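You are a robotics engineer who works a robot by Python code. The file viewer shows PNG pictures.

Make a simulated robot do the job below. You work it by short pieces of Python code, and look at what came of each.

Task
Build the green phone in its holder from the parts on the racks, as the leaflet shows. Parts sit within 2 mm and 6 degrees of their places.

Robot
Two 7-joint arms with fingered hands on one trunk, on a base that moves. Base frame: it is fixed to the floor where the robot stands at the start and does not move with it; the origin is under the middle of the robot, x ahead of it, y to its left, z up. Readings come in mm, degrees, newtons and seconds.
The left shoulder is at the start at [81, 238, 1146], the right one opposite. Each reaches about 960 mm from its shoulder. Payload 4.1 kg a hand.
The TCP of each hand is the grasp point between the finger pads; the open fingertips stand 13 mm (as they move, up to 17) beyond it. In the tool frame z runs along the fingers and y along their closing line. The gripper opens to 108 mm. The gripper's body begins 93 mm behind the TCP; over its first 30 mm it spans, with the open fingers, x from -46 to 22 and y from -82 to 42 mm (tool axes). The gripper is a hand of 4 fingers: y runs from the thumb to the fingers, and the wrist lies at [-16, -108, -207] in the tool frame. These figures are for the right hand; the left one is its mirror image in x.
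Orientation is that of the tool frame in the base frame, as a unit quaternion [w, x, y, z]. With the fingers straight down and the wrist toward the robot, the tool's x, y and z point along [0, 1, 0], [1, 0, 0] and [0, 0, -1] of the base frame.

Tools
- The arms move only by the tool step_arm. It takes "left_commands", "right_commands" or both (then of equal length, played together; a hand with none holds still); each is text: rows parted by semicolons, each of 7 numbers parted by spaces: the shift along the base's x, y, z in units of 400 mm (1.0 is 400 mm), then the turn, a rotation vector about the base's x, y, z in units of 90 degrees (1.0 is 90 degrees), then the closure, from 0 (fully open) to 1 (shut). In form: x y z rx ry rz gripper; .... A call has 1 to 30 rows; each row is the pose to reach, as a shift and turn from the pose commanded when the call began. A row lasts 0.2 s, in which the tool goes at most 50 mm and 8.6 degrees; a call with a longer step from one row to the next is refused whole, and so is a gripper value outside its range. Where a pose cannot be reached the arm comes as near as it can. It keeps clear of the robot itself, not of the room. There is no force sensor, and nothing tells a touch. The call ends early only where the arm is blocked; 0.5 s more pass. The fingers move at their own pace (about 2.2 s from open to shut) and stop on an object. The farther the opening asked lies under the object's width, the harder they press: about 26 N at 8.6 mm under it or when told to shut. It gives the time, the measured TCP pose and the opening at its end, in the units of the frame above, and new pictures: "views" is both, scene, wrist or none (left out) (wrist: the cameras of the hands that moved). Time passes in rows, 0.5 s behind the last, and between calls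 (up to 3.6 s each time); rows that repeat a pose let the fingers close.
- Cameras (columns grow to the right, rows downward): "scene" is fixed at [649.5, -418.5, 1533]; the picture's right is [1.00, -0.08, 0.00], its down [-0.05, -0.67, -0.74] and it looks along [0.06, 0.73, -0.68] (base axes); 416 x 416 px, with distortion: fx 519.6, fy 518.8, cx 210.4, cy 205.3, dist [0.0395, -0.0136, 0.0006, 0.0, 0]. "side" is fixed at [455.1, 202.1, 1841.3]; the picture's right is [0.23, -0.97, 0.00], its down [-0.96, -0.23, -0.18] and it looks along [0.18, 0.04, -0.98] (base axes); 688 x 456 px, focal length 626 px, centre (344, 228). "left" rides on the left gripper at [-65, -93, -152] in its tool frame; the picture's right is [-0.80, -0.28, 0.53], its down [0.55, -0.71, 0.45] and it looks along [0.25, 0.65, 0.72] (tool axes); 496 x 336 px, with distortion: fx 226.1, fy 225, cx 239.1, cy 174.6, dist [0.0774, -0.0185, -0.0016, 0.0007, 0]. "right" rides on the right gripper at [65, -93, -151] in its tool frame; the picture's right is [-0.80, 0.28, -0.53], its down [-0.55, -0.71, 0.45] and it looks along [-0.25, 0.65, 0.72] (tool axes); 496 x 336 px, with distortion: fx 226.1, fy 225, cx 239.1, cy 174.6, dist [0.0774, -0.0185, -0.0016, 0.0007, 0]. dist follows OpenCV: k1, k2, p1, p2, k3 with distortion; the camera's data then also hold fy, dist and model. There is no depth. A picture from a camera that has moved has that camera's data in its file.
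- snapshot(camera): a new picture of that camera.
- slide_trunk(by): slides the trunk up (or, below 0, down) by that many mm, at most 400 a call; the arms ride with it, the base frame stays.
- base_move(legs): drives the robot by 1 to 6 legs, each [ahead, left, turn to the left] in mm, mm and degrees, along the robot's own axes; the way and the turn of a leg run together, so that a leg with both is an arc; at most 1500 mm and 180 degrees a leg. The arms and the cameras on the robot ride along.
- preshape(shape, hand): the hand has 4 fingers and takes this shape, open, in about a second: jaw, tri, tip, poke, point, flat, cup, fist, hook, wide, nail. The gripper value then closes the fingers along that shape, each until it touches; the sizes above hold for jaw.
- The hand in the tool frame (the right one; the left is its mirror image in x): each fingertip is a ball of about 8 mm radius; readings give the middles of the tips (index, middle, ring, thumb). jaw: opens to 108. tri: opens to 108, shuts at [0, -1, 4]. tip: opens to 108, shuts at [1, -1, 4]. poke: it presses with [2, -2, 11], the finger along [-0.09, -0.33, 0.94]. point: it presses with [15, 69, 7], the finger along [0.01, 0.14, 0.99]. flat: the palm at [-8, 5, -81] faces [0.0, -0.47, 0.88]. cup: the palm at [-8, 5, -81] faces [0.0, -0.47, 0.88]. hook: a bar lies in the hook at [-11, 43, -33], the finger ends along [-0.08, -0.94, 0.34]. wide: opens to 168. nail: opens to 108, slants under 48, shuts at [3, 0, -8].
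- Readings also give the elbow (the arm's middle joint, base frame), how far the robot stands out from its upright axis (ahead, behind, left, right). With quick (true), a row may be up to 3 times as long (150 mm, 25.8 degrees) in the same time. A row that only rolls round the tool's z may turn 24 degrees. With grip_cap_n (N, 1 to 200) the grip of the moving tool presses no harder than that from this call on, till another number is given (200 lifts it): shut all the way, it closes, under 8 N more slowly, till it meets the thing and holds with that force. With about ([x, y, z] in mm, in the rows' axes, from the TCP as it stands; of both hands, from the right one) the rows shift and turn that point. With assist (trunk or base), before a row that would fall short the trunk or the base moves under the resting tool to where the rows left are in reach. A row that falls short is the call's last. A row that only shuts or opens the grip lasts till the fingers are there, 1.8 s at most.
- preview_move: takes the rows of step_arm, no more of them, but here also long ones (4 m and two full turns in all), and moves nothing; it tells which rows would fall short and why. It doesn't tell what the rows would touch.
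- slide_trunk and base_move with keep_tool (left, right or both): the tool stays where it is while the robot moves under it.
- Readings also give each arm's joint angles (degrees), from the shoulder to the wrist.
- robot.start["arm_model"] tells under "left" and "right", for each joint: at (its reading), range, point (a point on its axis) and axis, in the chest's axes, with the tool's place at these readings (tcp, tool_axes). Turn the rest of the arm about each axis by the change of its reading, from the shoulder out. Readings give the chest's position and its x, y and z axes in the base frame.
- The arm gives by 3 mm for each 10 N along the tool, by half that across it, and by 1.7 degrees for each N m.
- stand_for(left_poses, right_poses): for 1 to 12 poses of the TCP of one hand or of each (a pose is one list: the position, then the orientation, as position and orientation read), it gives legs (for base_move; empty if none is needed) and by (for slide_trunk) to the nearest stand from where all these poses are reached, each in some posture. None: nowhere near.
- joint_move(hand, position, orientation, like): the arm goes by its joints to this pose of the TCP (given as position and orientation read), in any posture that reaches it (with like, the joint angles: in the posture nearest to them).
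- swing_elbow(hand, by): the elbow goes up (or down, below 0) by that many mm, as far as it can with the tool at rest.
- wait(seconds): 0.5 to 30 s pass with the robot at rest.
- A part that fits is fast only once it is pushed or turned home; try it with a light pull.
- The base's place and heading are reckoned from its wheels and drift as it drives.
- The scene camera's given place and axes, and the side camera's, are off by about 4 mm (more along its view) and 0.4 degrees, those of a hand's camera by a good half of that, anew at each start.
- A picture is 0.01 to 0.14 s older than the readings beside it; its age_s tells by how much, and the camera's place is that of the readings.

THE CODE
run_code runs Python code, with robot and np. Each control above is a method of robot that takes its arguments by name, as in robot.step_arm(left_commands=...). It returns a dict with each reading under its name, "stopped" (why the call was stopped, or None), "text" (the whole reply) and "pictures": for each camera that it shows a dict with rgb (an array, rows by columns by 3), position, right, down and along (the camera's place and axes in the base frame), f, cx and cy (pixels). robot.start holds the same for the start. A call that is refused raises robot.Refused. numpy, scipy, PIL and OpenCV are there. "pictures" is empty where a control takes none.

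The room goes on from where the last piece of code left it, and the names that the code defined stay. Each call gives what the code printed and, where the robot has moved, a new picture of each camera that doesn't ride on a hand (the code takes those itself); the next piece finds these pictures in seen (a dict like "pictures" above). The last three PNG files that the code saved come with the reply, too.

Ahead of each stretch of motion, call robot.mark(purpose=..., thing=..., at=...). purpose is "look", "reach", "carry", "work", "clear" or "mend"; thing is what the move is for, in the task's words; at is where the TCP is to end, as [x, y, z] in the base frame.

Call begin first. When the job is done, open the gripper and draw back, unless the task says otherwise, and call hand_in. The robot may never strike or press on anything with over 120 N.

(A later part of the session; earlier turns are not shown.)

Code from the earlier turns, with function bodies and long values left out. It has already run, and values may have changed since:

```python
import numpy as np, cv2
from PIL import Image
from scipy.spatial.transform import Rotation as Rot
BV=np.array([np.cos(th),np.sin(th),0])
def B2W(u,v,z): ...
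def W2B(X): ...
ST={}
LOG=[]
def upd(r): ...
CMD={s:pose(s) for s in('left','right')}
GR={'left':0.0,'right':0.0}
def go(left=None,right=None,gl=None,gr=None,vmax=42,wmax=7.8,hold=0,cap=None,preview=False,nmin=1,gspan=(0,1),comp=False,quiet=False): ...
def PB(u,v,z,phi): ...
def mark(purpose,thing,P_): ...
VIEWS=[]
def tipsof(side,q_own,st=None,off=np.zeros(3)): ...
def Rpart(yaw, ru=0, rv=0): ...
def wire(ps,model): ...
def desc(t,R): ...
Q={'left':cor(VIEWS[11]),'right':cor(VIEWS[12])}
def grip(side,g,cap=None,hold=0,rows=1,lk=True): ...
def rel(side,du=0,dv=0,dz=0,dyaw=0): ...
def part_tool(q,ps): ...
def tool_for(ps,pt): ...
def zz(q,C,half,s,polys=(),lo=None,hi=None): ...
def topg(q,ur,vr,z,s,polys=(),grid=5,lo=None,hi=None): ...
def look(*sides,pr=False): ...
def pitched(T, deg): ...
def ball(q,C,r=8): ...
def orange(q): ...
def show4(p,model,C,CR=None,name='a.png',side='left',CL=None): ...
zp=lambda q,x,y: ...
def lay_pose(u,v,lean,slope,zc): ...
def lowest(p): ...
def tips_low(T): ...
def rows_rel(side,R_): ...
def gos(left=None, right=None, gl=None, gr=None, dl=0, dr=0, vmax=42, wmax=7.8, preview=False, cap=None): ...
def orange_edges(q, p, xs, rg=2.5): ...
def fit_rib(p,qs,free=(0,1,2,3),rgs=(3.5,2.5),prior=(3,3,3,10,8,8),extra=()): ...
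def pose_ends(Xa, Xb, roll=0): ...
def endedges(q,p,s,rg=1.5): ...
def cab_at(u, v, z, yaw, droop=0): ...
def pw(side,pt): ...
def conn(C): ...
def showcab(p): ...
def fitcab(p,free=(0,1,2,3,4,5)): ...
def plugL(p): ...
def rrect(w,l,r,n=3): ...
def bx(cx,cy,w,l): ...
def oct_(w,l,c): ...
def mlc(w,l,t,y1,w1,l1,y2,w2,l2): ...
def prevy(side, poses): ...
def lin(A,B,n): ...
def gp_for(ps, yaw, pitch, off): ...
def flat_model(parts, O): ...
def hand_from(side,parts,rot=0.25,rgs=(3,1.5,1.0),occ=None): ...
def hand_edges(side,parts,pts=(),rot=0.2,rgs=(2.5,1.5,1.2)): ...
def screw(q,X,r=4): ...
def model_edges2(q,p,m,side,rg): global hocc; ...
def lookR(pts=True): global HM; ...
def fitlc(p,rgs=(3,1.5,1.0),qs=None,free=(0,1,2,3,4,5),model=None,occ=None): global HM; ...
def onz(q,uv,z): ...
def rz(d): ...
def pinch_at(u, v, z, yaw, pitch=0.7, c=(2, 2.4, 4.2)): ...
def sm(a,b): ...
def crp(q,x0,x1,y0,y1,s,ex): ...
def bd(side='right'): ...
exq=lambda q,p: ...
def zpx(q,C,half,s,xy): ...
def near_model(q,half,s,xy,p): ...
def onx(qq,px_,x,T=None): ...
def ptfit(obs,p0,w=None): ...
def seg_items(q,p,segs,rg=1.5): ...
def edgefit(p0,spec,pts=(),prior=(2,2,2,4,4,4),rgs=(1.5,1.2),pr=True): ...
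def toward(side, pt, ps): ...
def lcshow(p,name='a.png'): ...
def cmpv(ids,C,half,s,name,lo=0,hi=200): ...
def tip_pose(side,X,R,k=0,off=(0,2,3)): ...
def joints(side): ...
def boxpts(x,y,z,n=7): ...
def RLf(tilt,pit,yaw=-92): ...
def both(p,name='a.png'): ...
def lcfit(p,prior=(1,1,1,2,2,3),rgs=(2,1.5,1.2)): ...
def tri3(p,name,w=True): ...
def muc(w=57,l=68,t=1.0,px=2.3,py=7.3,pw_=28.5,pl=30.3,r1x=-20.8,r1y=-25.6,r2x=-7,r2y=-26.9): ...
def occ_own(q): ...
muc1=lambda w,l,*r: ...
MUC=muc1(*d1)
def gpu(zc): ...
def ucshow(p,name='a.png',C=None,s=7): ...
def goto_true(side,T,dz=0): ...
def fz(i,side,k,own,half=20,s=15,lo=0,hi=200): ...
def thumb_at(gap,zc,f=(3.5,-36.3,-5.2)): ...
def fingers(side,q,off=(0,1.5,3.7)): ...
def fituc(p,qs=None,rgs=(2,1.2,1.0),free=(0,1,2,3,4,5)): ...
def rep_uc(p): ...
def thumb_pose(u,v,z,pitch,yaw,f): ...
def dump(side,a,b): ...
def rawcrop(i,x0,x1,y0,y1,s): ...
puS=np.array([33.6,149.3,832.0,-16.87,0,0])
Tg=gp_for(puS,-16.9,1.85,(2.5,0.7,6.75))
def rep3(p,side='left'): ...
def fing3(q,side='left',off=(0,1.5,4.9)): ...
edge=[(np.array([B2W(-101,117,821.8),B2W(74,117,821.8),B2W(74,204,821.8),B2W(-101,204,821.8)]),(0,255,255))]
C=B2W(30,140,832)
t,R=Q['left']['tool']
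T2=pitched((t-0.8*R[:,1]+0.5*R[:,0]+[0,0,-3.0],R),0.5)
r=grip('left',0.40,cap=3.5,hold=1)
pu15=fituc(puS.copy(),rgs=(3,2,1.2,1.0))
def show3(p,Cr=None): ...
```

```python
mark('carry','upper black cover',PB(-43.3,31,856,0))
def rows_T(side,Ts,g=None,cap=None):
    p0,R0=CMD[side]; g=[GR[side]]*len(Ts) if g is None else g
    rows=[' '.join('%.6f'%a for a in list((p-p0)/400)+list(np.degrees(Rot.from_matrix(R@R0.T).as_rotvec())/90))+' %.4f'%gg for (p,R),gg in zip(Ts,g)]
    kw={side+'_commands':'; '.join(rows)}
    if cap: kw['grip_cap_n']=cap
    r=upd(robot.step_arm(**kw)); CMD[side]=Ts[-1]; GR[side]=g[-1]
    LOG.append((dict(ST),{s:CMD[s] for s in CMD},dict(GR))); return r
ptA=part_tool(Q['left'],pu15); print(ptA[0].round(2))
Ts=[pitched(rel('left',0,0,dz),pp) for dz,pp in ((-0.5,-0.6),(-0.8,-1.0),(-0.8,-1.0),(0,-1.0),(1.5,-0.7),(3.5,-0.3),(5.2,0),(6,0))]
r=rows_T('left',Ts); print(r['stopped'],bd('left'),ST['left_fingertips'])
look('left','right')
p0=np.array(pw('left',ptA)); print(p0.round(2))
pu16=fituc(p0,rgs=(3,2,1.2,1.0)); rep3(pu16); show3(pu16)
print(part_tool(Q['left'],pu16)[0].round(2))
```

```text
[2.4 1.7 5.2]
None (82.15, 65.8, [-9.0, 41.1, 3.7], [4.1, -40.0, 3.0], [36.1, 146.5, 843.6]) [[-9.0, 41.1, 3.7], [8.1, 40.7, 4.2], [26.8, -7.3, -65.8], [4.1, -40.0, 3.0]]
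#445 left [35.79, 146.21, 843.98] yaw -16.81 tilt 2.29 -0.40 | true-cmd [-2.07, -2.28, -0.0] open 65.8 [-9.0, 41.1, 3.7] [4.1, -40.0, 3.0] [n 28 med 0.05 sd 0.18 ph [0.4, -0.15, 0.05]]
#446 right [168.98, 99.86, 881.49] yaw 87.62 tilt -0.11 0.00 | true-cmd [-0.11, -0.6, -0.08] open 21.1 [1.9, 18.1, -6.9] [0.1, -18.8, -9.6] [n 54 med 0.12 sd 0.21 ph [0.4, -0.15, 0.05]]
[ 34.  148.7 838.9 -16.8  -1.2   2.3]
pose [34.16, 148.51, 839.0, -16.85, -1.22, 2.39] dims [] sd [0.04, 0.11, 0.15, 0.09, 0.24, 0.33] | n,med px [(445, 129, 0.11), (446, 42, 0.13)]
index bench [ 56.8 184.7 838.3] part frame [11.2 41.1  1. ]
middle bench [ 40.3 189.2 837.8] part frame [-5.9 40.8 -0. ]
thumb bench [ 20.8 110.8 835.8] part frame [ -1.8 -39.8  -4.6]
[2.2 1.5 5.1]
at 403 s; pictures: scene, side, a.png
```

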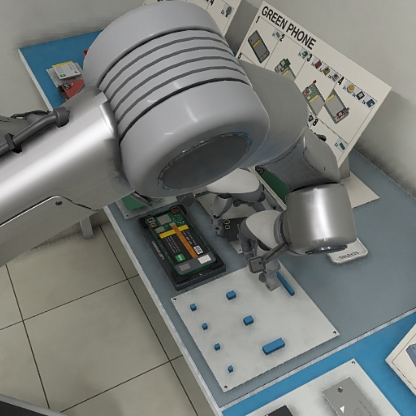

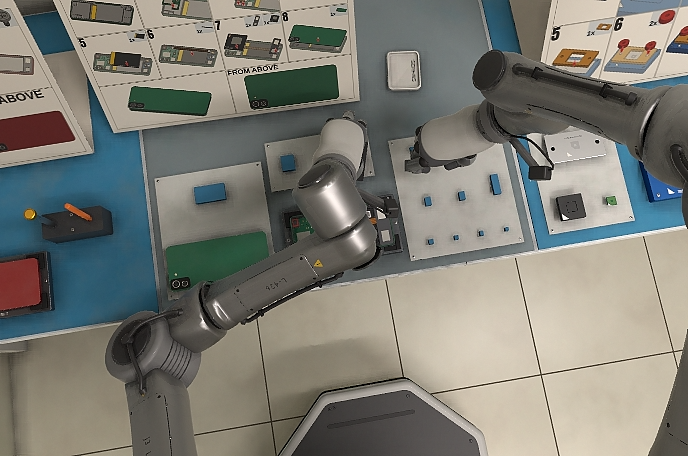

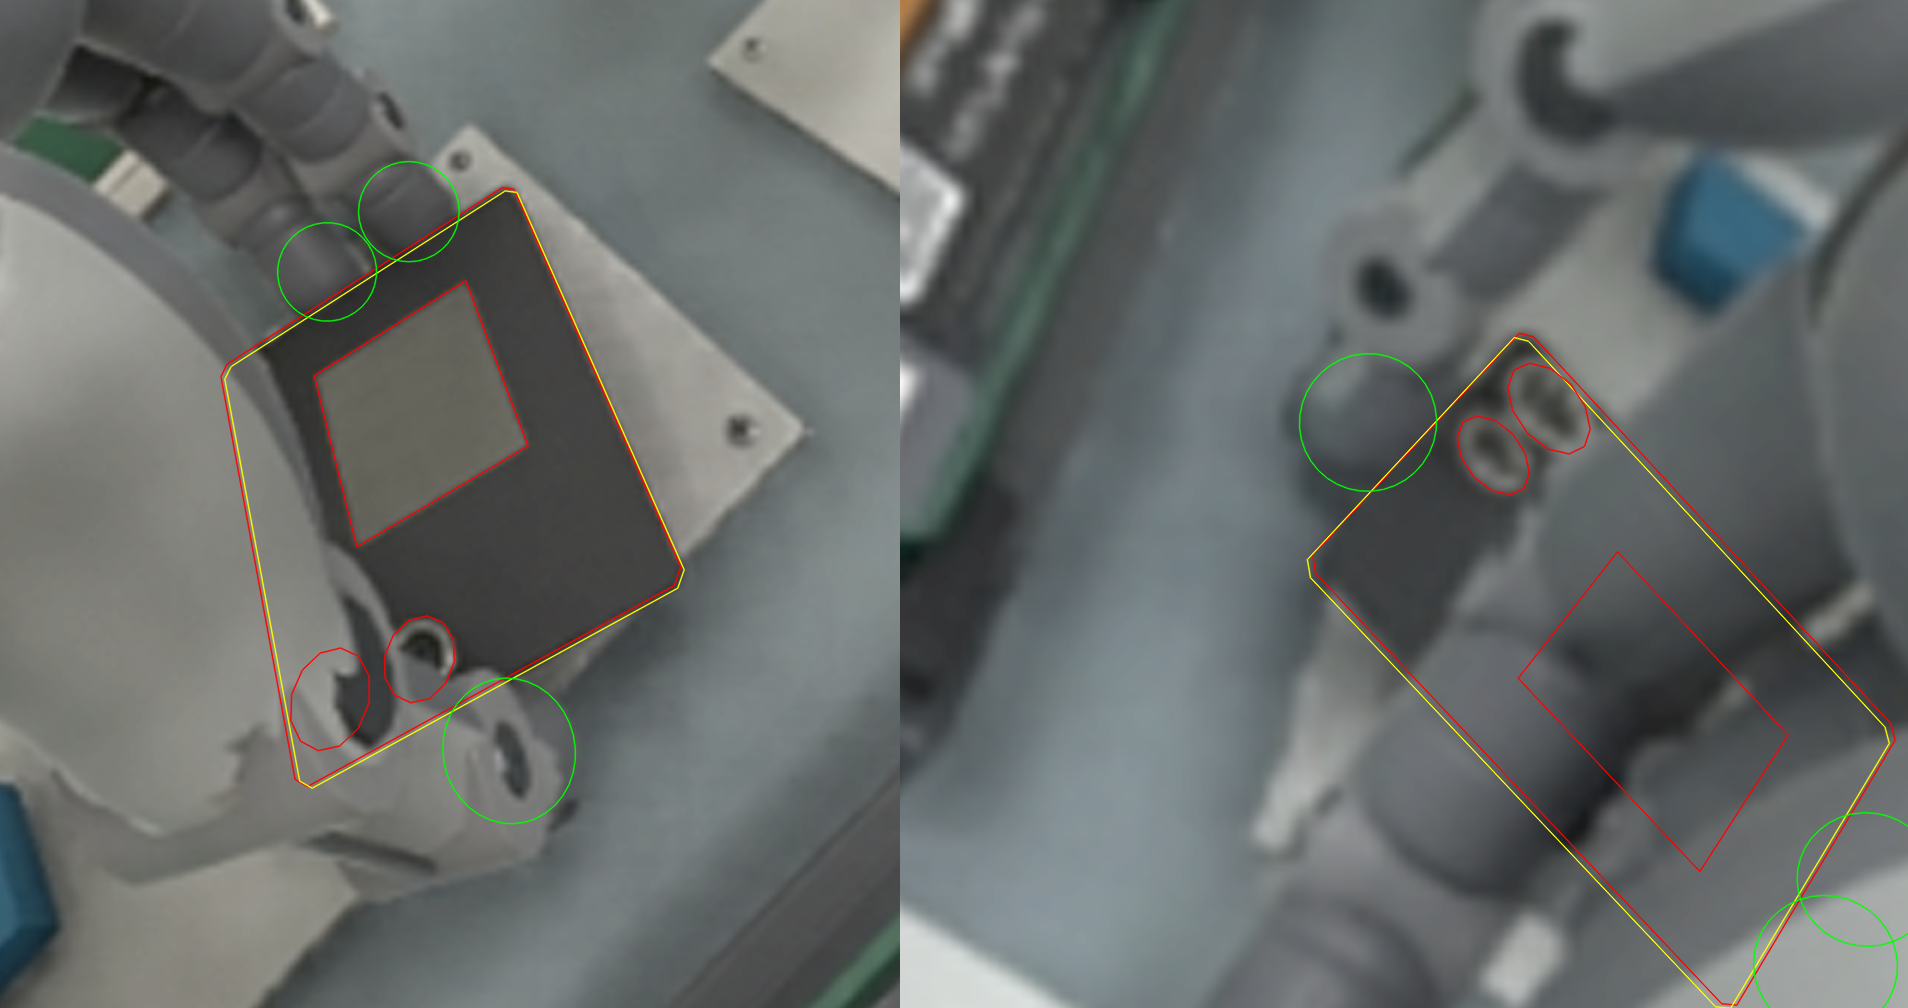

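```python
def corners(p,w=56.8,l=68.8):
    Rp=Rpart(*p[3:6]); c=B2W(*p[:3])
    return np.array([W2B(c+Rp@np.array([sx*w/2,sy*l/2,0])) for sx,sy in((-1,-1),(1,-1),(1,1),(-1,1))])
print(corners(pu16).round(1))
ptA=part_tool(Q['left'],pu16)
for tr in ([0,4.2],[4.2,0],[0,-4.2],[-4.2,0]):
    ps=np.array([-45.3,31.2,852.8,0.3]+tr); print(tr,corners(ps)[:,2].round(1),desc(*tool_for(ps,ptA)))
```

```text
[[ -3.  123.8 841.1]
 [ 51.4 107.4 839.2]
 [ 71.3 173.2 836.9]
 [ 16.9 189.7 838.8]]
[0, 4.2] [854.9 850.7 850.7 854.9] [-42.87, 29.32, 857.63] yaw 0.14 tilt 4.18 2.56
[4.2, 0] [850.3 850.3 855.3 855.3] [-43.23, 28.96, 857.65] yaw 0.45 tilt 8.38 -1.62
[0, -4.2] [850.7 854.9 854.9 850.7] [-43.61, 29.32, 857.93] yaw 0.75 tilt 4.19 -5.81
[-4.2, 0] [855.3 855.3 850.3 850.3] [-43.23, 29.69, 857.92] yaw 0.44 tilt -0.02 -1.63
at 403 s; pictures: none, as the robot has not moved
```

```python
psU=np.array([-45.3,31.2,853.1,0.3,-4.0,0])
mark('carry','upper black cover',tool_for(psU,ptA))
W=[toward('left',ptA,np.array([31,143,858,-16,-1.5,2.2])),toward('left',ptA,np.array([15,118,868,-12,-2,1.6])),toward('left',ptA,np.array([-38,42,867,-1,-3.8,0.2])),toward('left',ptA,psU+[0,0,4.5,0,0,0])]
go(left=W,vmax=20,preview=True)
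r=go(left=W,vmax=20,quiet=True); print(r['stopped'],bd('left'),ST['left_fingertips'],ST['clock'])
for k in ('lab','lcF'): pass
look('left','right')
p0=np.array(pw('left',ptA)); print(p0.round(2))
pu17=fituc(p0,rgs=(2,1.2,1.0)); rep3(pu17); print(corners(pu17).round(2))
print(part_tool(Q['left'],pu17)[0].round(2))
def show4(p):
    C=B2W(*p[:3])
    Image.fromarray(np.hstack([zz(Q['left'],C,(80,84),6,wire(p,MUC)+fing3(Q['left']),lo=0,hi=190),zz(Q['right'],C,(42,42),12,wire(p,MUC)+fing3(Q['right']),lo=0,hi=190)])).save('a.png')
show4(pu17)
```

```text
11 rows every row is in reach
left fingertips at the last pose, as now bent (base frame): [[652.0, 300.0, 858.0], [645.0, 316.0, 858.0], [592.0, 316.0, 927.0], [572.0, 280.0, 859.0]]
None (82.15, 65.9, [-9.0, 41.1, 3.7], [4.1, -40.0, 3.0], [-42.7, 28.0, 861.3]) [[-9.0, 41.1, 3.7], [8.1, 40.7, 4.2], [26.7, -6.9, -65.6], [4.1, -40.0, 3.0]] 405.2
#447 left [-42.72, 29.36, 862.54] yaw 0.17 tilt 0.22 -1.71 | true-cmd [-1.56, -2.6, -0.18] open 65.9 [-9.0, 41.1, 3.7] [4.1, -40.0, 3.0] [n 46 med 0.05 sd 0.17 ph [0.4, -0.15, 0.05]]
#448 right [169.03, 99.84, 880.93] yaw 87.60 tilt -0.14 0.15 | true-cmd [-0.05, -0.63, -0.64] open 21.1 [1.9, 18.1, -6.9] [0.1, -18.8, -9.6] [n 47 med 0.12 sd 0.21 ph [0.4, -0.15, 0.05]]
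[-44.8  30.9 857.4   0.   -4.   -0.1]
pose [-44.41, 30.36, 858.7, -0.26, -4.2, -0.89] dims [] sd [0.04, 0.04, 0.05, 0.1, 0.14, 0.1] | n,med px [(447, 122, 0.12), (448, 307, 0.13)]
index bench [-33.6  72.  855.6] part frame [10.6 41.8 -0.2]
middle bench [-50.7  71.6 854.6] part frame [-6.5 41.4 -1. ]
thumb bench [-46.5  -9.1 855.6] part frame [ -2.  -39.2  -6. ]
[[-73.   -3.8 860.8]
 [-16.2  -4.  861.7]
 [-15.8  64.6 856.6]
 [-72.6  64.8 855.7]]
[1.8 1.  3.8]
at 405 s; pictures: scene, side, a.png
```

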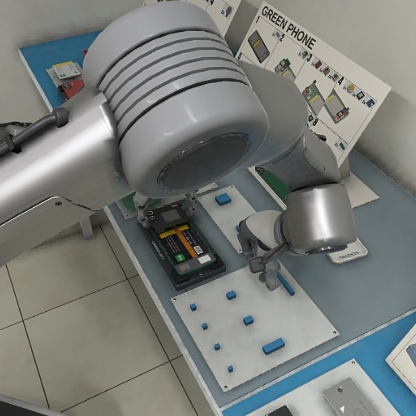

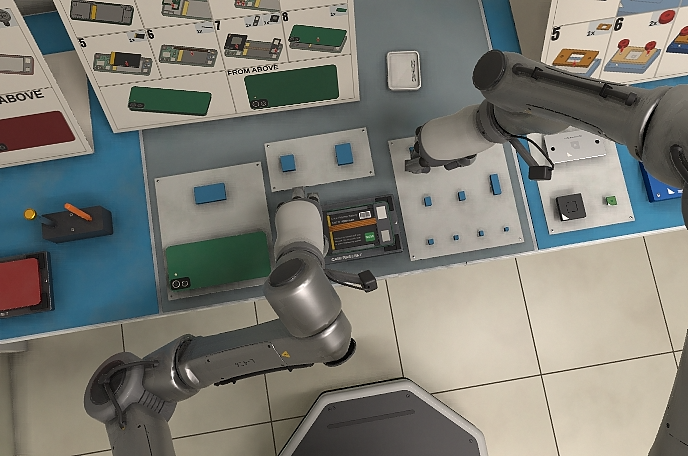

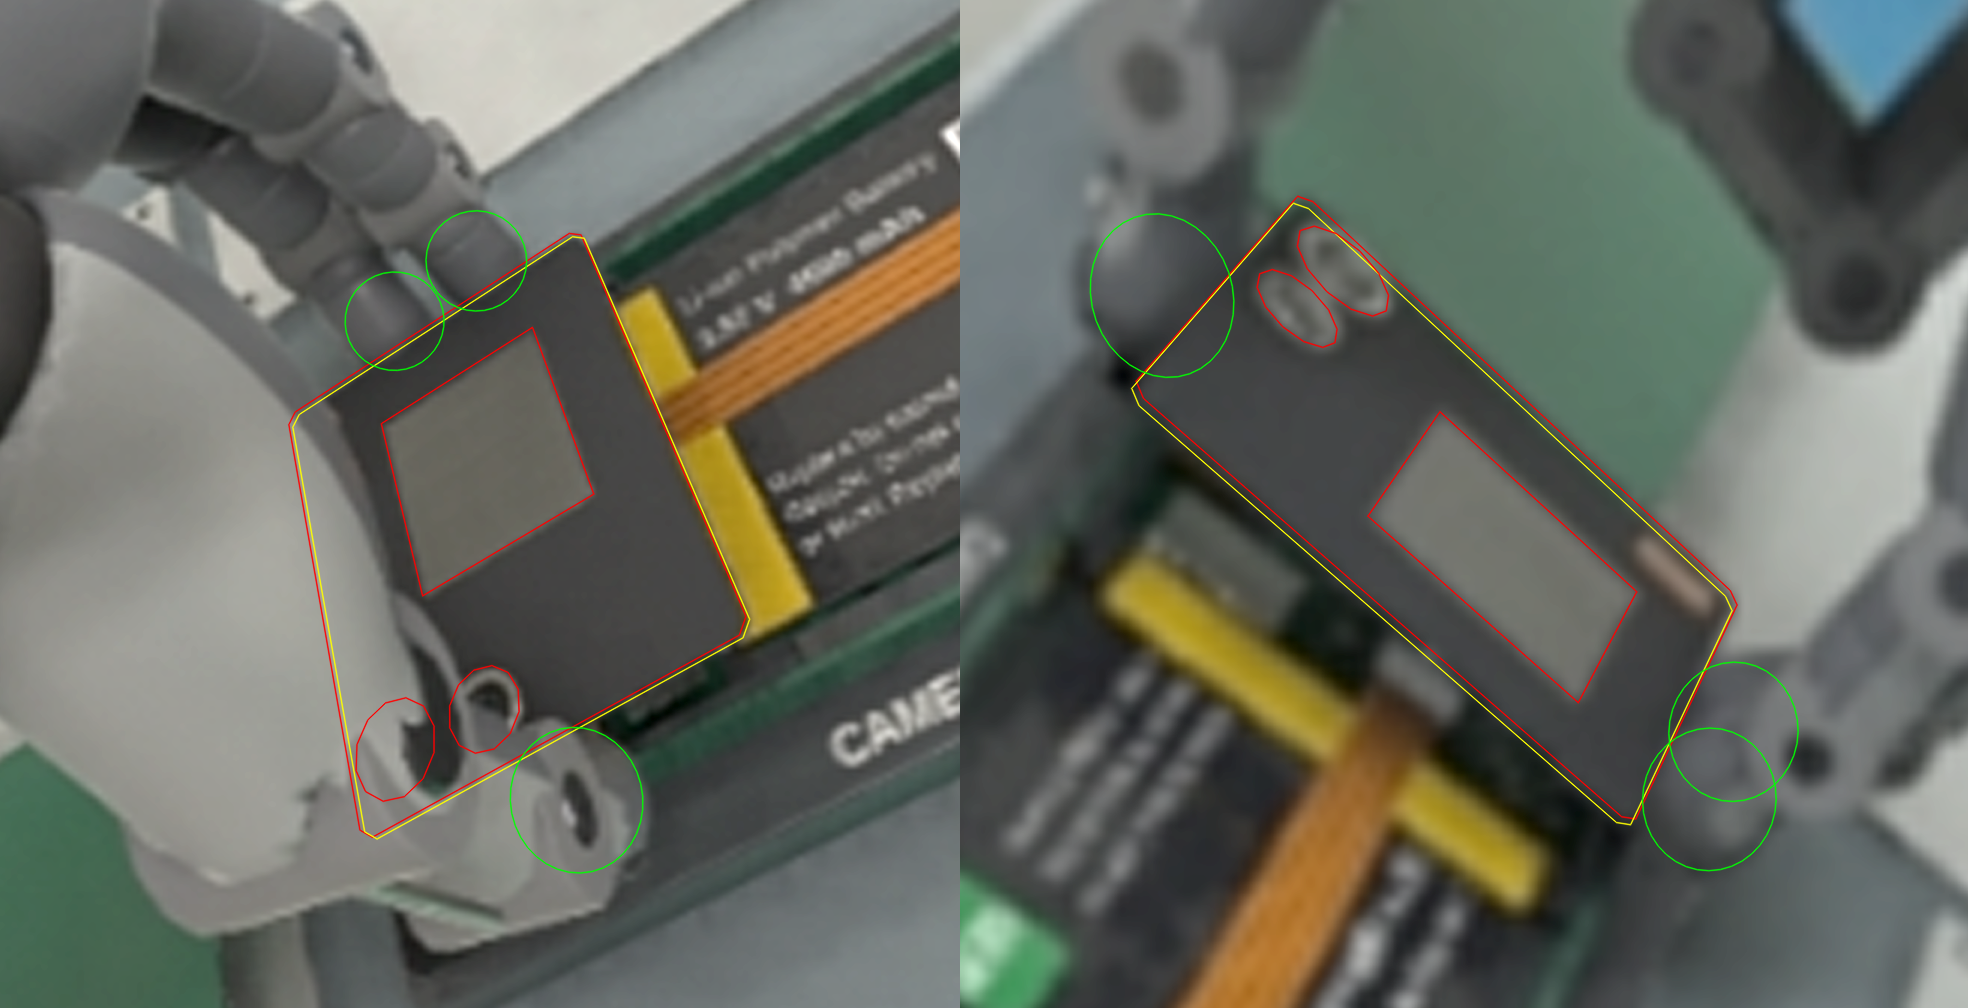

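```python
ur,vr=(-90,95),(-15,80)
bx_=[(4.4-81.3,4.4+81.3,32.2-36.7,32.2+36.7),(-74.7,83.5,-3.0,67.0)]
a=topg(Q['left'],ur,vr,842.5,10,bx_,grid=10,lo=0,hi=170); b=topg(Q['right'],ur,vr,842.5,10,bx_,grid=10,lo=0,hi=170)
Image.fromarray(np.vstack([a,b])).save('a.png')
```

```text
at 405 s; pictures: a.png
```

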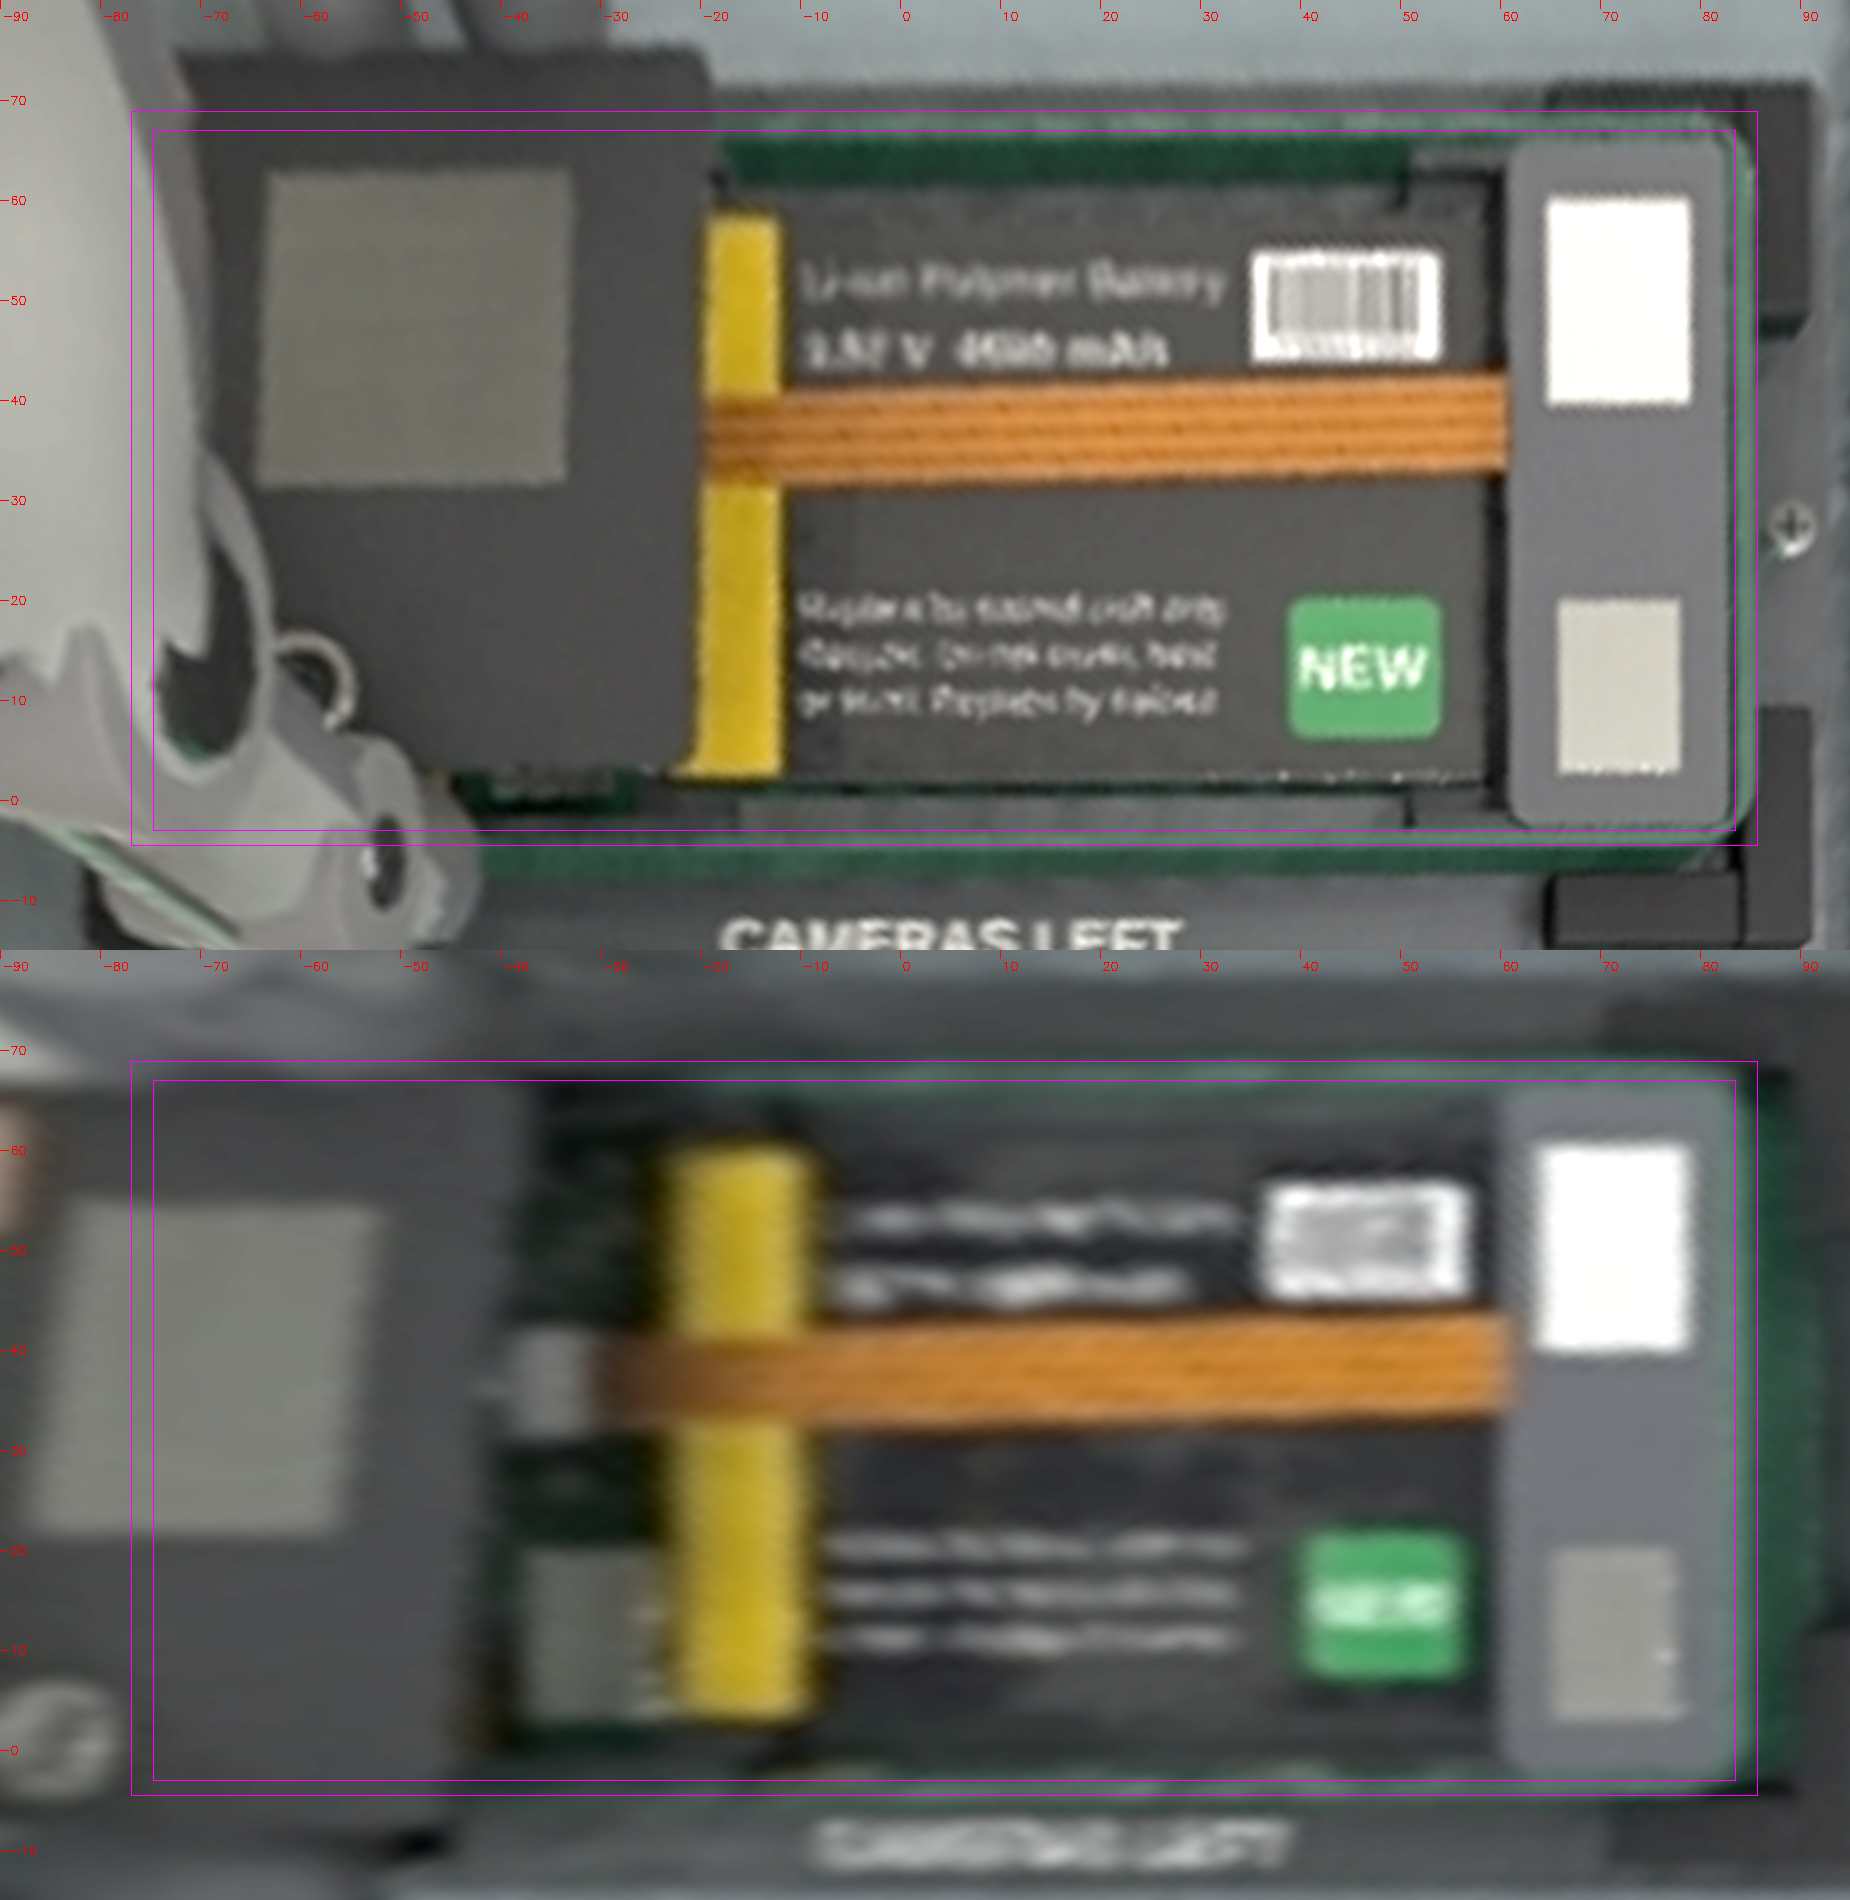

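```python
ptA=part_tool(Q['left'],pu17)
psU=np.array([-45.3,31.25,854.5,0.3,-4.1,0.0])
r=go(left=[toward('left',ptA,psU)],nmin=4,quiet=True); print(r['stopped'],bd('left'))
look('left','right')
p0=np.array(pw('left',ptA)); print(p0.round(2))
pu18=fituc(p0,rgs=(2,1.2,1.0)); rep3(pu18); print(corners(pu18).round(2))
print(part_tool(Q['left'],pu18)[0].round(2)); show4(pu18)
```

```text
None (82.15, 65.9, [-9.0, 41.1, 3.7], [4.1, -40.0, 3.0], [-44.3, 30.1, 859.5])
#449 left [-43.46, 30.73, 859.69] yaw 0.65 tilt 0.37 -1.16 | true-cmd [-1.48, -2.12, 1.2] open 65.9 [-9.0, 41.1, 3.7] [4.1, -40.0, 3.0] [n 47 med 0.05 sd 0.16 ph [0.4, -0.15, 0.05]]
#450 right [169.05, 99.78, 880.85] yaw 87.58 tilt -0.14 0.15 | true-cmd [-0.04, -0.69, -0.72] open 21.1 [1.9, 18.1, -6.9] [0.1, -18.8, -9.6] [n 45 med 0.13 sd 0.21 ph [0.4, -0.15, 0.05]]
[-45.2  31.7 855.9   0.2  -4.1  -0.4]
pose [-45.31, 31.66, 855.66, 0.42, -4.12, 0.07] dims [] sd [0.04, 0.04, 0.06, 0.1, 0.14, 0.12] | n,med px [(449, 122, 0.12), (450, 287, 0.13)]
index bench [-34.8  73.5 852.7] part frame [10.8 41.8  0.1]
middle bench [-51.9  72.9 851.9] part frame [-6.3 41.4 -0.8]
thumb bench [-47.   -7.8 852.7] part frame [ -2.  -39.1  -5.8]
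[[-73.5  -2.9 858.2]
 [-16.7  -2.5 858.1]
 [-17.2  66.2 853.1]
 [-74.   65.8 853.2]]
[1.9 0.9 4. ]
at 406 s; pictures: scene, side, a.png
```

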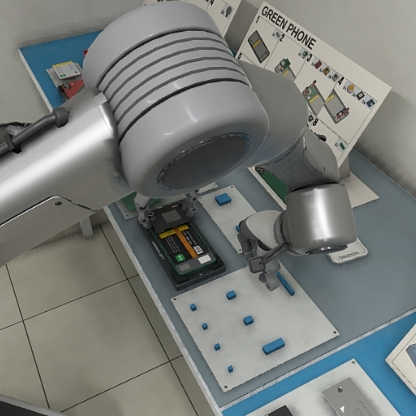

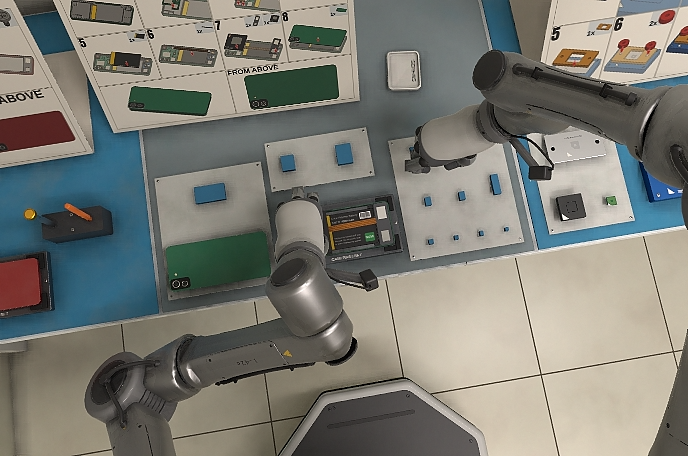

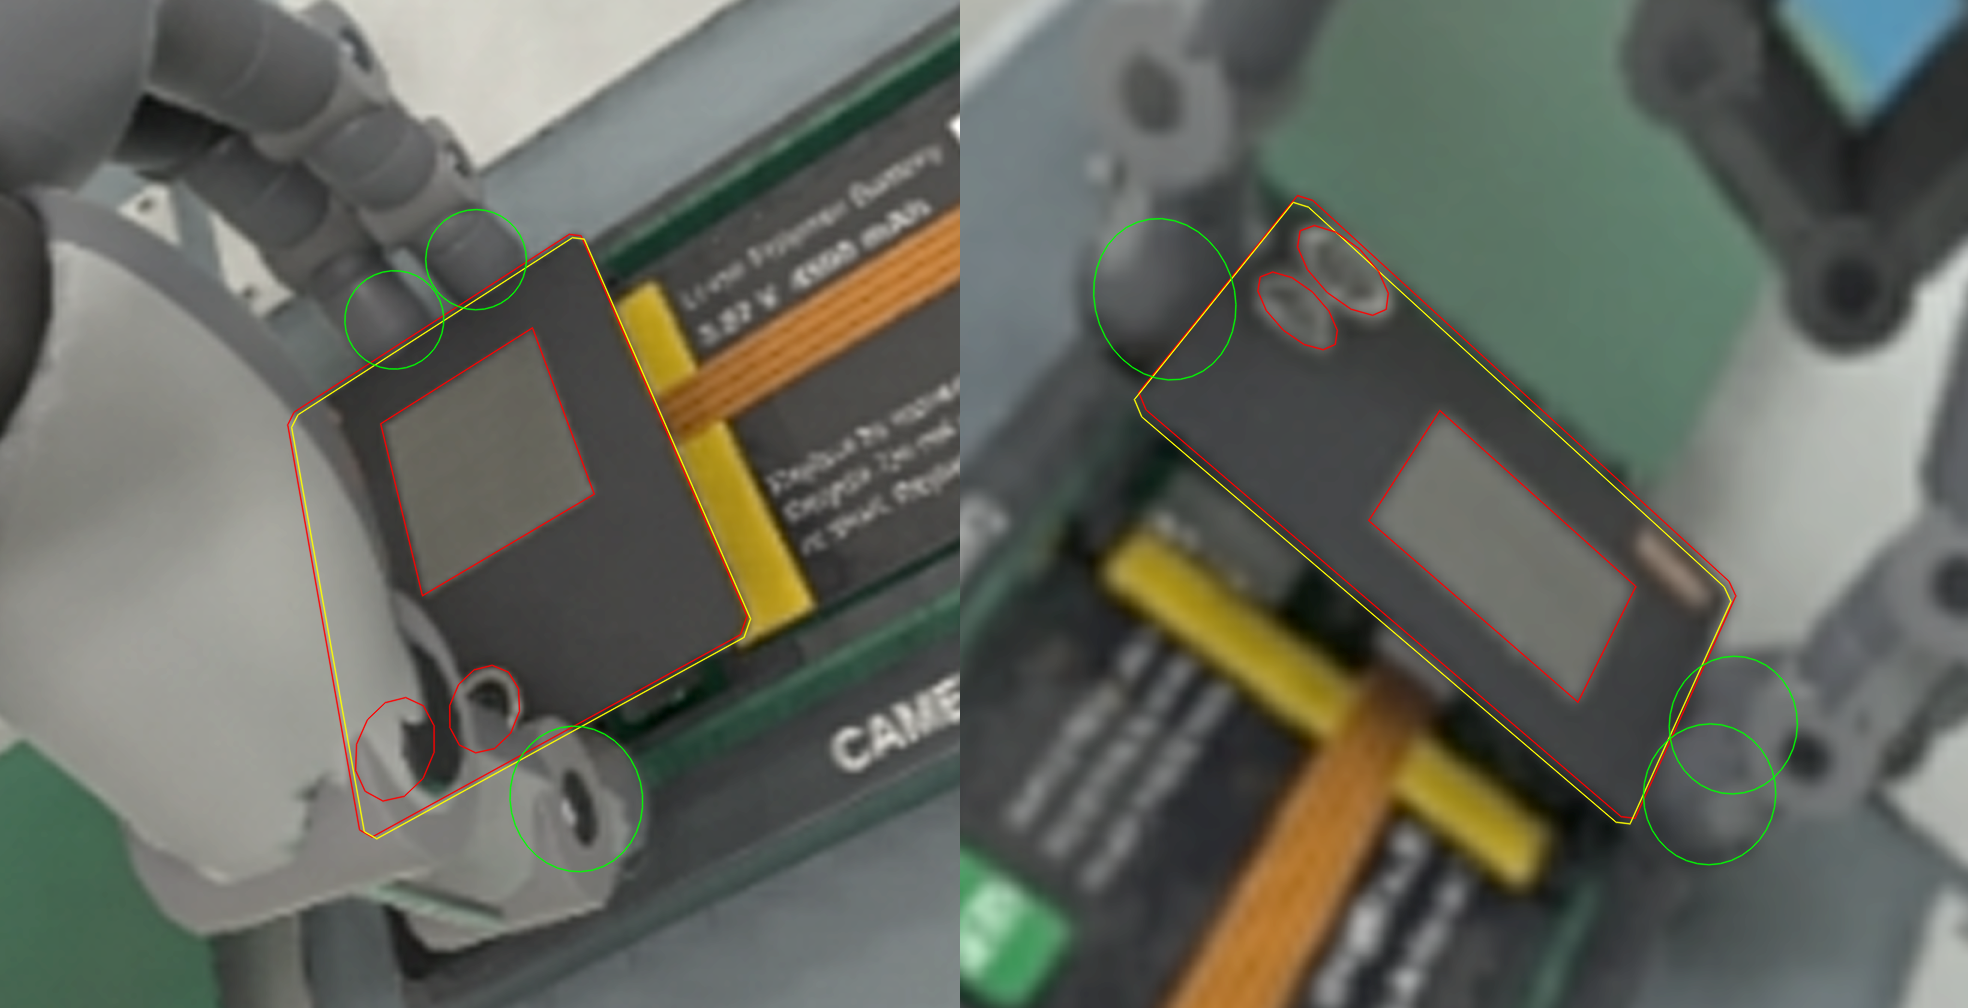

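```python
r=go(left=[rel('left',0,-0.35,-1.7)],nmin=2,quiet=True); print(r['stopped'],bd('left'))
look('left','right')
ptA=part_tool(VIEWS and Q['left'],pu18) if False else ptA
p0=np.array(pw('left',ptA)); print(p0.round(2))
pu19=fituc(p0,rgs=(2,1.2,1.0)); rep3(pu19); print(corners(pu19).round(2))
print(part_tool(Q['left'],pu19)[0].round(2))
```

```text
None (82.15, 65.9, [-9.0, 41.1, 3.7], [4.1, -40.0, 3.0], [-45.3, 29.9, 856.3])
#451 left [-43.89, 30.87, 856.75] yaw 0.66 tilt 0.34 -1.18 | true-cmd [-1.91, -1.63, -0.04] open 65.9 [-9.0, 41.1, 3.7] [4.1, -40.0, 3.0] [n 46 med 0.05 sd 0.16 ph [0.4, -0.15, 0.05]]
#452 right [169.04, 99.71, 881.02] yaw 87.57 tilt -0.12 0.11 | true-cmd [-0.05, -0.76, -0.55] open 21.1 [1.9, 18.1, -6.9] [0.1, -18.8, -9.6] [n 49 med 0.15 sd 0.21 ph [0.4, -0.15, 0.05]]
[-45.6  31.9 852.9   0.3  -4.1  -0.4]
pose [-45.7, 31.84, 852.79, 0.34, -4.27, -0.06] dims [] sd [0.04, 0.04, 0.06, 0.1, 0.13, 0.12] | n,med px [(451, 124, 0.13), (452, 287, 0.12)]
index bench [-35.2  73.6 849.8] part frame [10.7 41.8  0.1]
middle bench [-52.3  73.  848.9] part frame [-6.4 41.4 -0.8]
thumb bench [-47.4  -7.6 849.7] part frame [ -1.9 -39.1  -6. ]
[[-73.9  -2.6 855.3]
 [-17.1  -2.3 855.4]
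 [-17.5  66.3 850.2]
 [-74.3  66.  850.2]]
[1.9 1.  3.9]
at 407 s; pictures: scene, side
```

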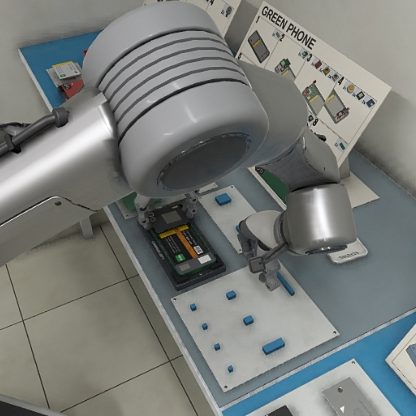

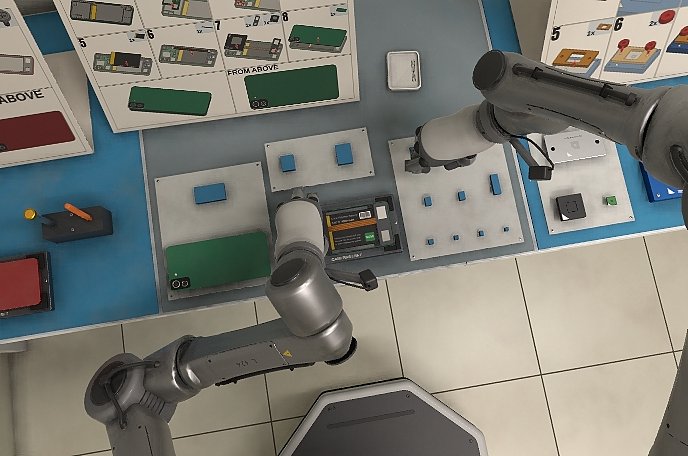

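```python
r=go(left=[rel('left',0.45,-0.75,0.1)],nmin=2,quiet=True); print(r['stopped'],bd('left'))
look('left','right')
p0=np.array(pw('left',ptA)); print(p0.round(2))
pu20=fituc(p0,rgs=(2,1.2,1.0)); rep3(pu20); print(corners(pu20).round(2))
print(part_tool(Q['left'],pu20)[0].round(2))
```

```text
None (82.15, 65.9, [-9.0, 41.1, 3.7], [4.1, -40.0, 3.0], [-45.3, 29.3, 856.2])
#453 left [-43.82, 30.32, 856.48] yaw 0.66 tilt 0.39 -1.19 | true-cmd [-2.29, -1.43, -0.41] open 65.9 [-9.0, 41.1, 3.7] [4.1, -40.0, 3.0] [n 47 med 0.05 sd 0.16 ph [0.4, -0.15, 0.05]]
#454 right [169.01, 99.69, 880.94] yaw 87.58 tilt -0.13 0.12 | true-cmd [-0.08, -0.78, -0.64] open 21.1 [1.9, 18.1, -6.9] [0.1, -18.8, -9.6] [n 48 med 0.15 sd 0.21 ph [0.4, -0.15, 0.05]]
[-45.5  31.3 852.6   0.3  -4.   -0.4]
pose [-45.52, 31.27, 852.8, 0.25, -4.07, -0.24] dims [] sd [0.04, 0.05, 0.06, 0.1, 0.15, 0.12] | n,med px [(453, 121, 0.13), (454, 292, 0.13)]
index bench [-35.2  73.1 849.5] part frame [10.5 41.9 -0.3]
middle bench [-52.2  72.5 848.7] part frame [-6.6 41.4 -1.2]
thumb bench [-47.3  -8.2 849.4] part frame [ -2.  -39.1  -6.2]
[[-73.8  -3.2 855.1]
 [-17.   -2.9 855.4]
 [-17.3  65.7 850.5]
 [-74.1  65.5 850.2]]
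[1.8 0.9 3.6]
at 408 s; pictures: scene, side
```

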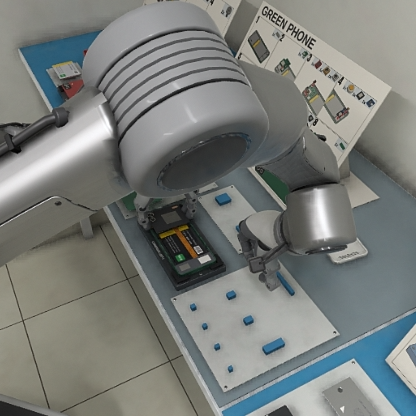

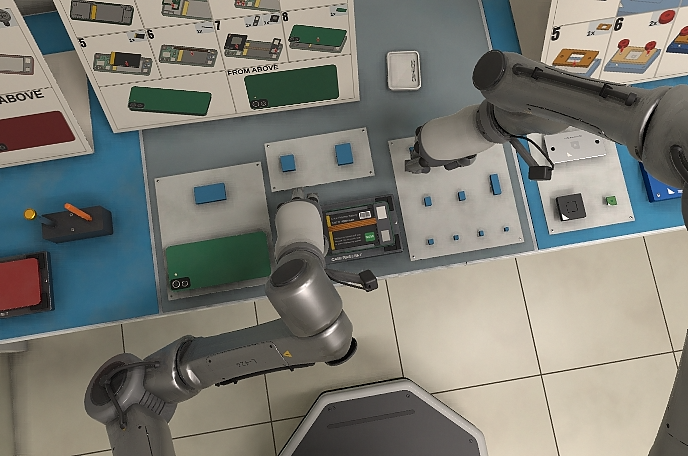

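```python
mark('clear','upper black cover',Q['left']['tool'])
r=grip('left',0.27)
print(r['stopped'],bd('left'))
pu21=fituc(np.array([-45.6,31.6,842.7,0.3,0,0]),rgs=(3,2,1.2,1.0)); print(corners(pu21).round(2)); show4(pu21)
```

```text
#455 left [-43.26, 30.09, 855.93] yaw 0.67 tilt 0.42 -1.19 | true-cmd [-1.73, -1.67, -0.96] open 79.4 [-9.8, 46.1, 3.6] [5.1, -46.9, 3.5] [n 47 med 0.05 sd 0.16 ph [0.4, -0.15, 0.05]]
#456 right [169.01, 99.73, 881.07] yaw 87.56 tilt -0.11 0.09 | true-cmd [-0.07, -0.74, -0.5] open 21.1 [1.9, 18.1, -6.9] [0.1, -18.8, -9.6] [n 48 med 0.14 sd 0.21 ph [0.4, -0.15, 0.05]]
None (94.19, 79.4, [-9.8, 46.1, 3.6], [5.1, -46.9, 3.5], [-44.7, 29.4, 856.4])
pose [-46.75, 31.15, 844.11, -1.31, 0.37, 0.17] dims [] sd [0.04, 0.05, 0.06, 0.11, 0.14, 0.11] | n,med px [(455, 130, 0.12), (456, 279, 0.13)]
[[-75.9  -2.6 844. ]
 [-19.1  -3.9 843.8]
 [-17.6  64.9 844.2]
 [-74.4  66.2 844.4]]
at 409 s; pictures: scene, side, a.png
```

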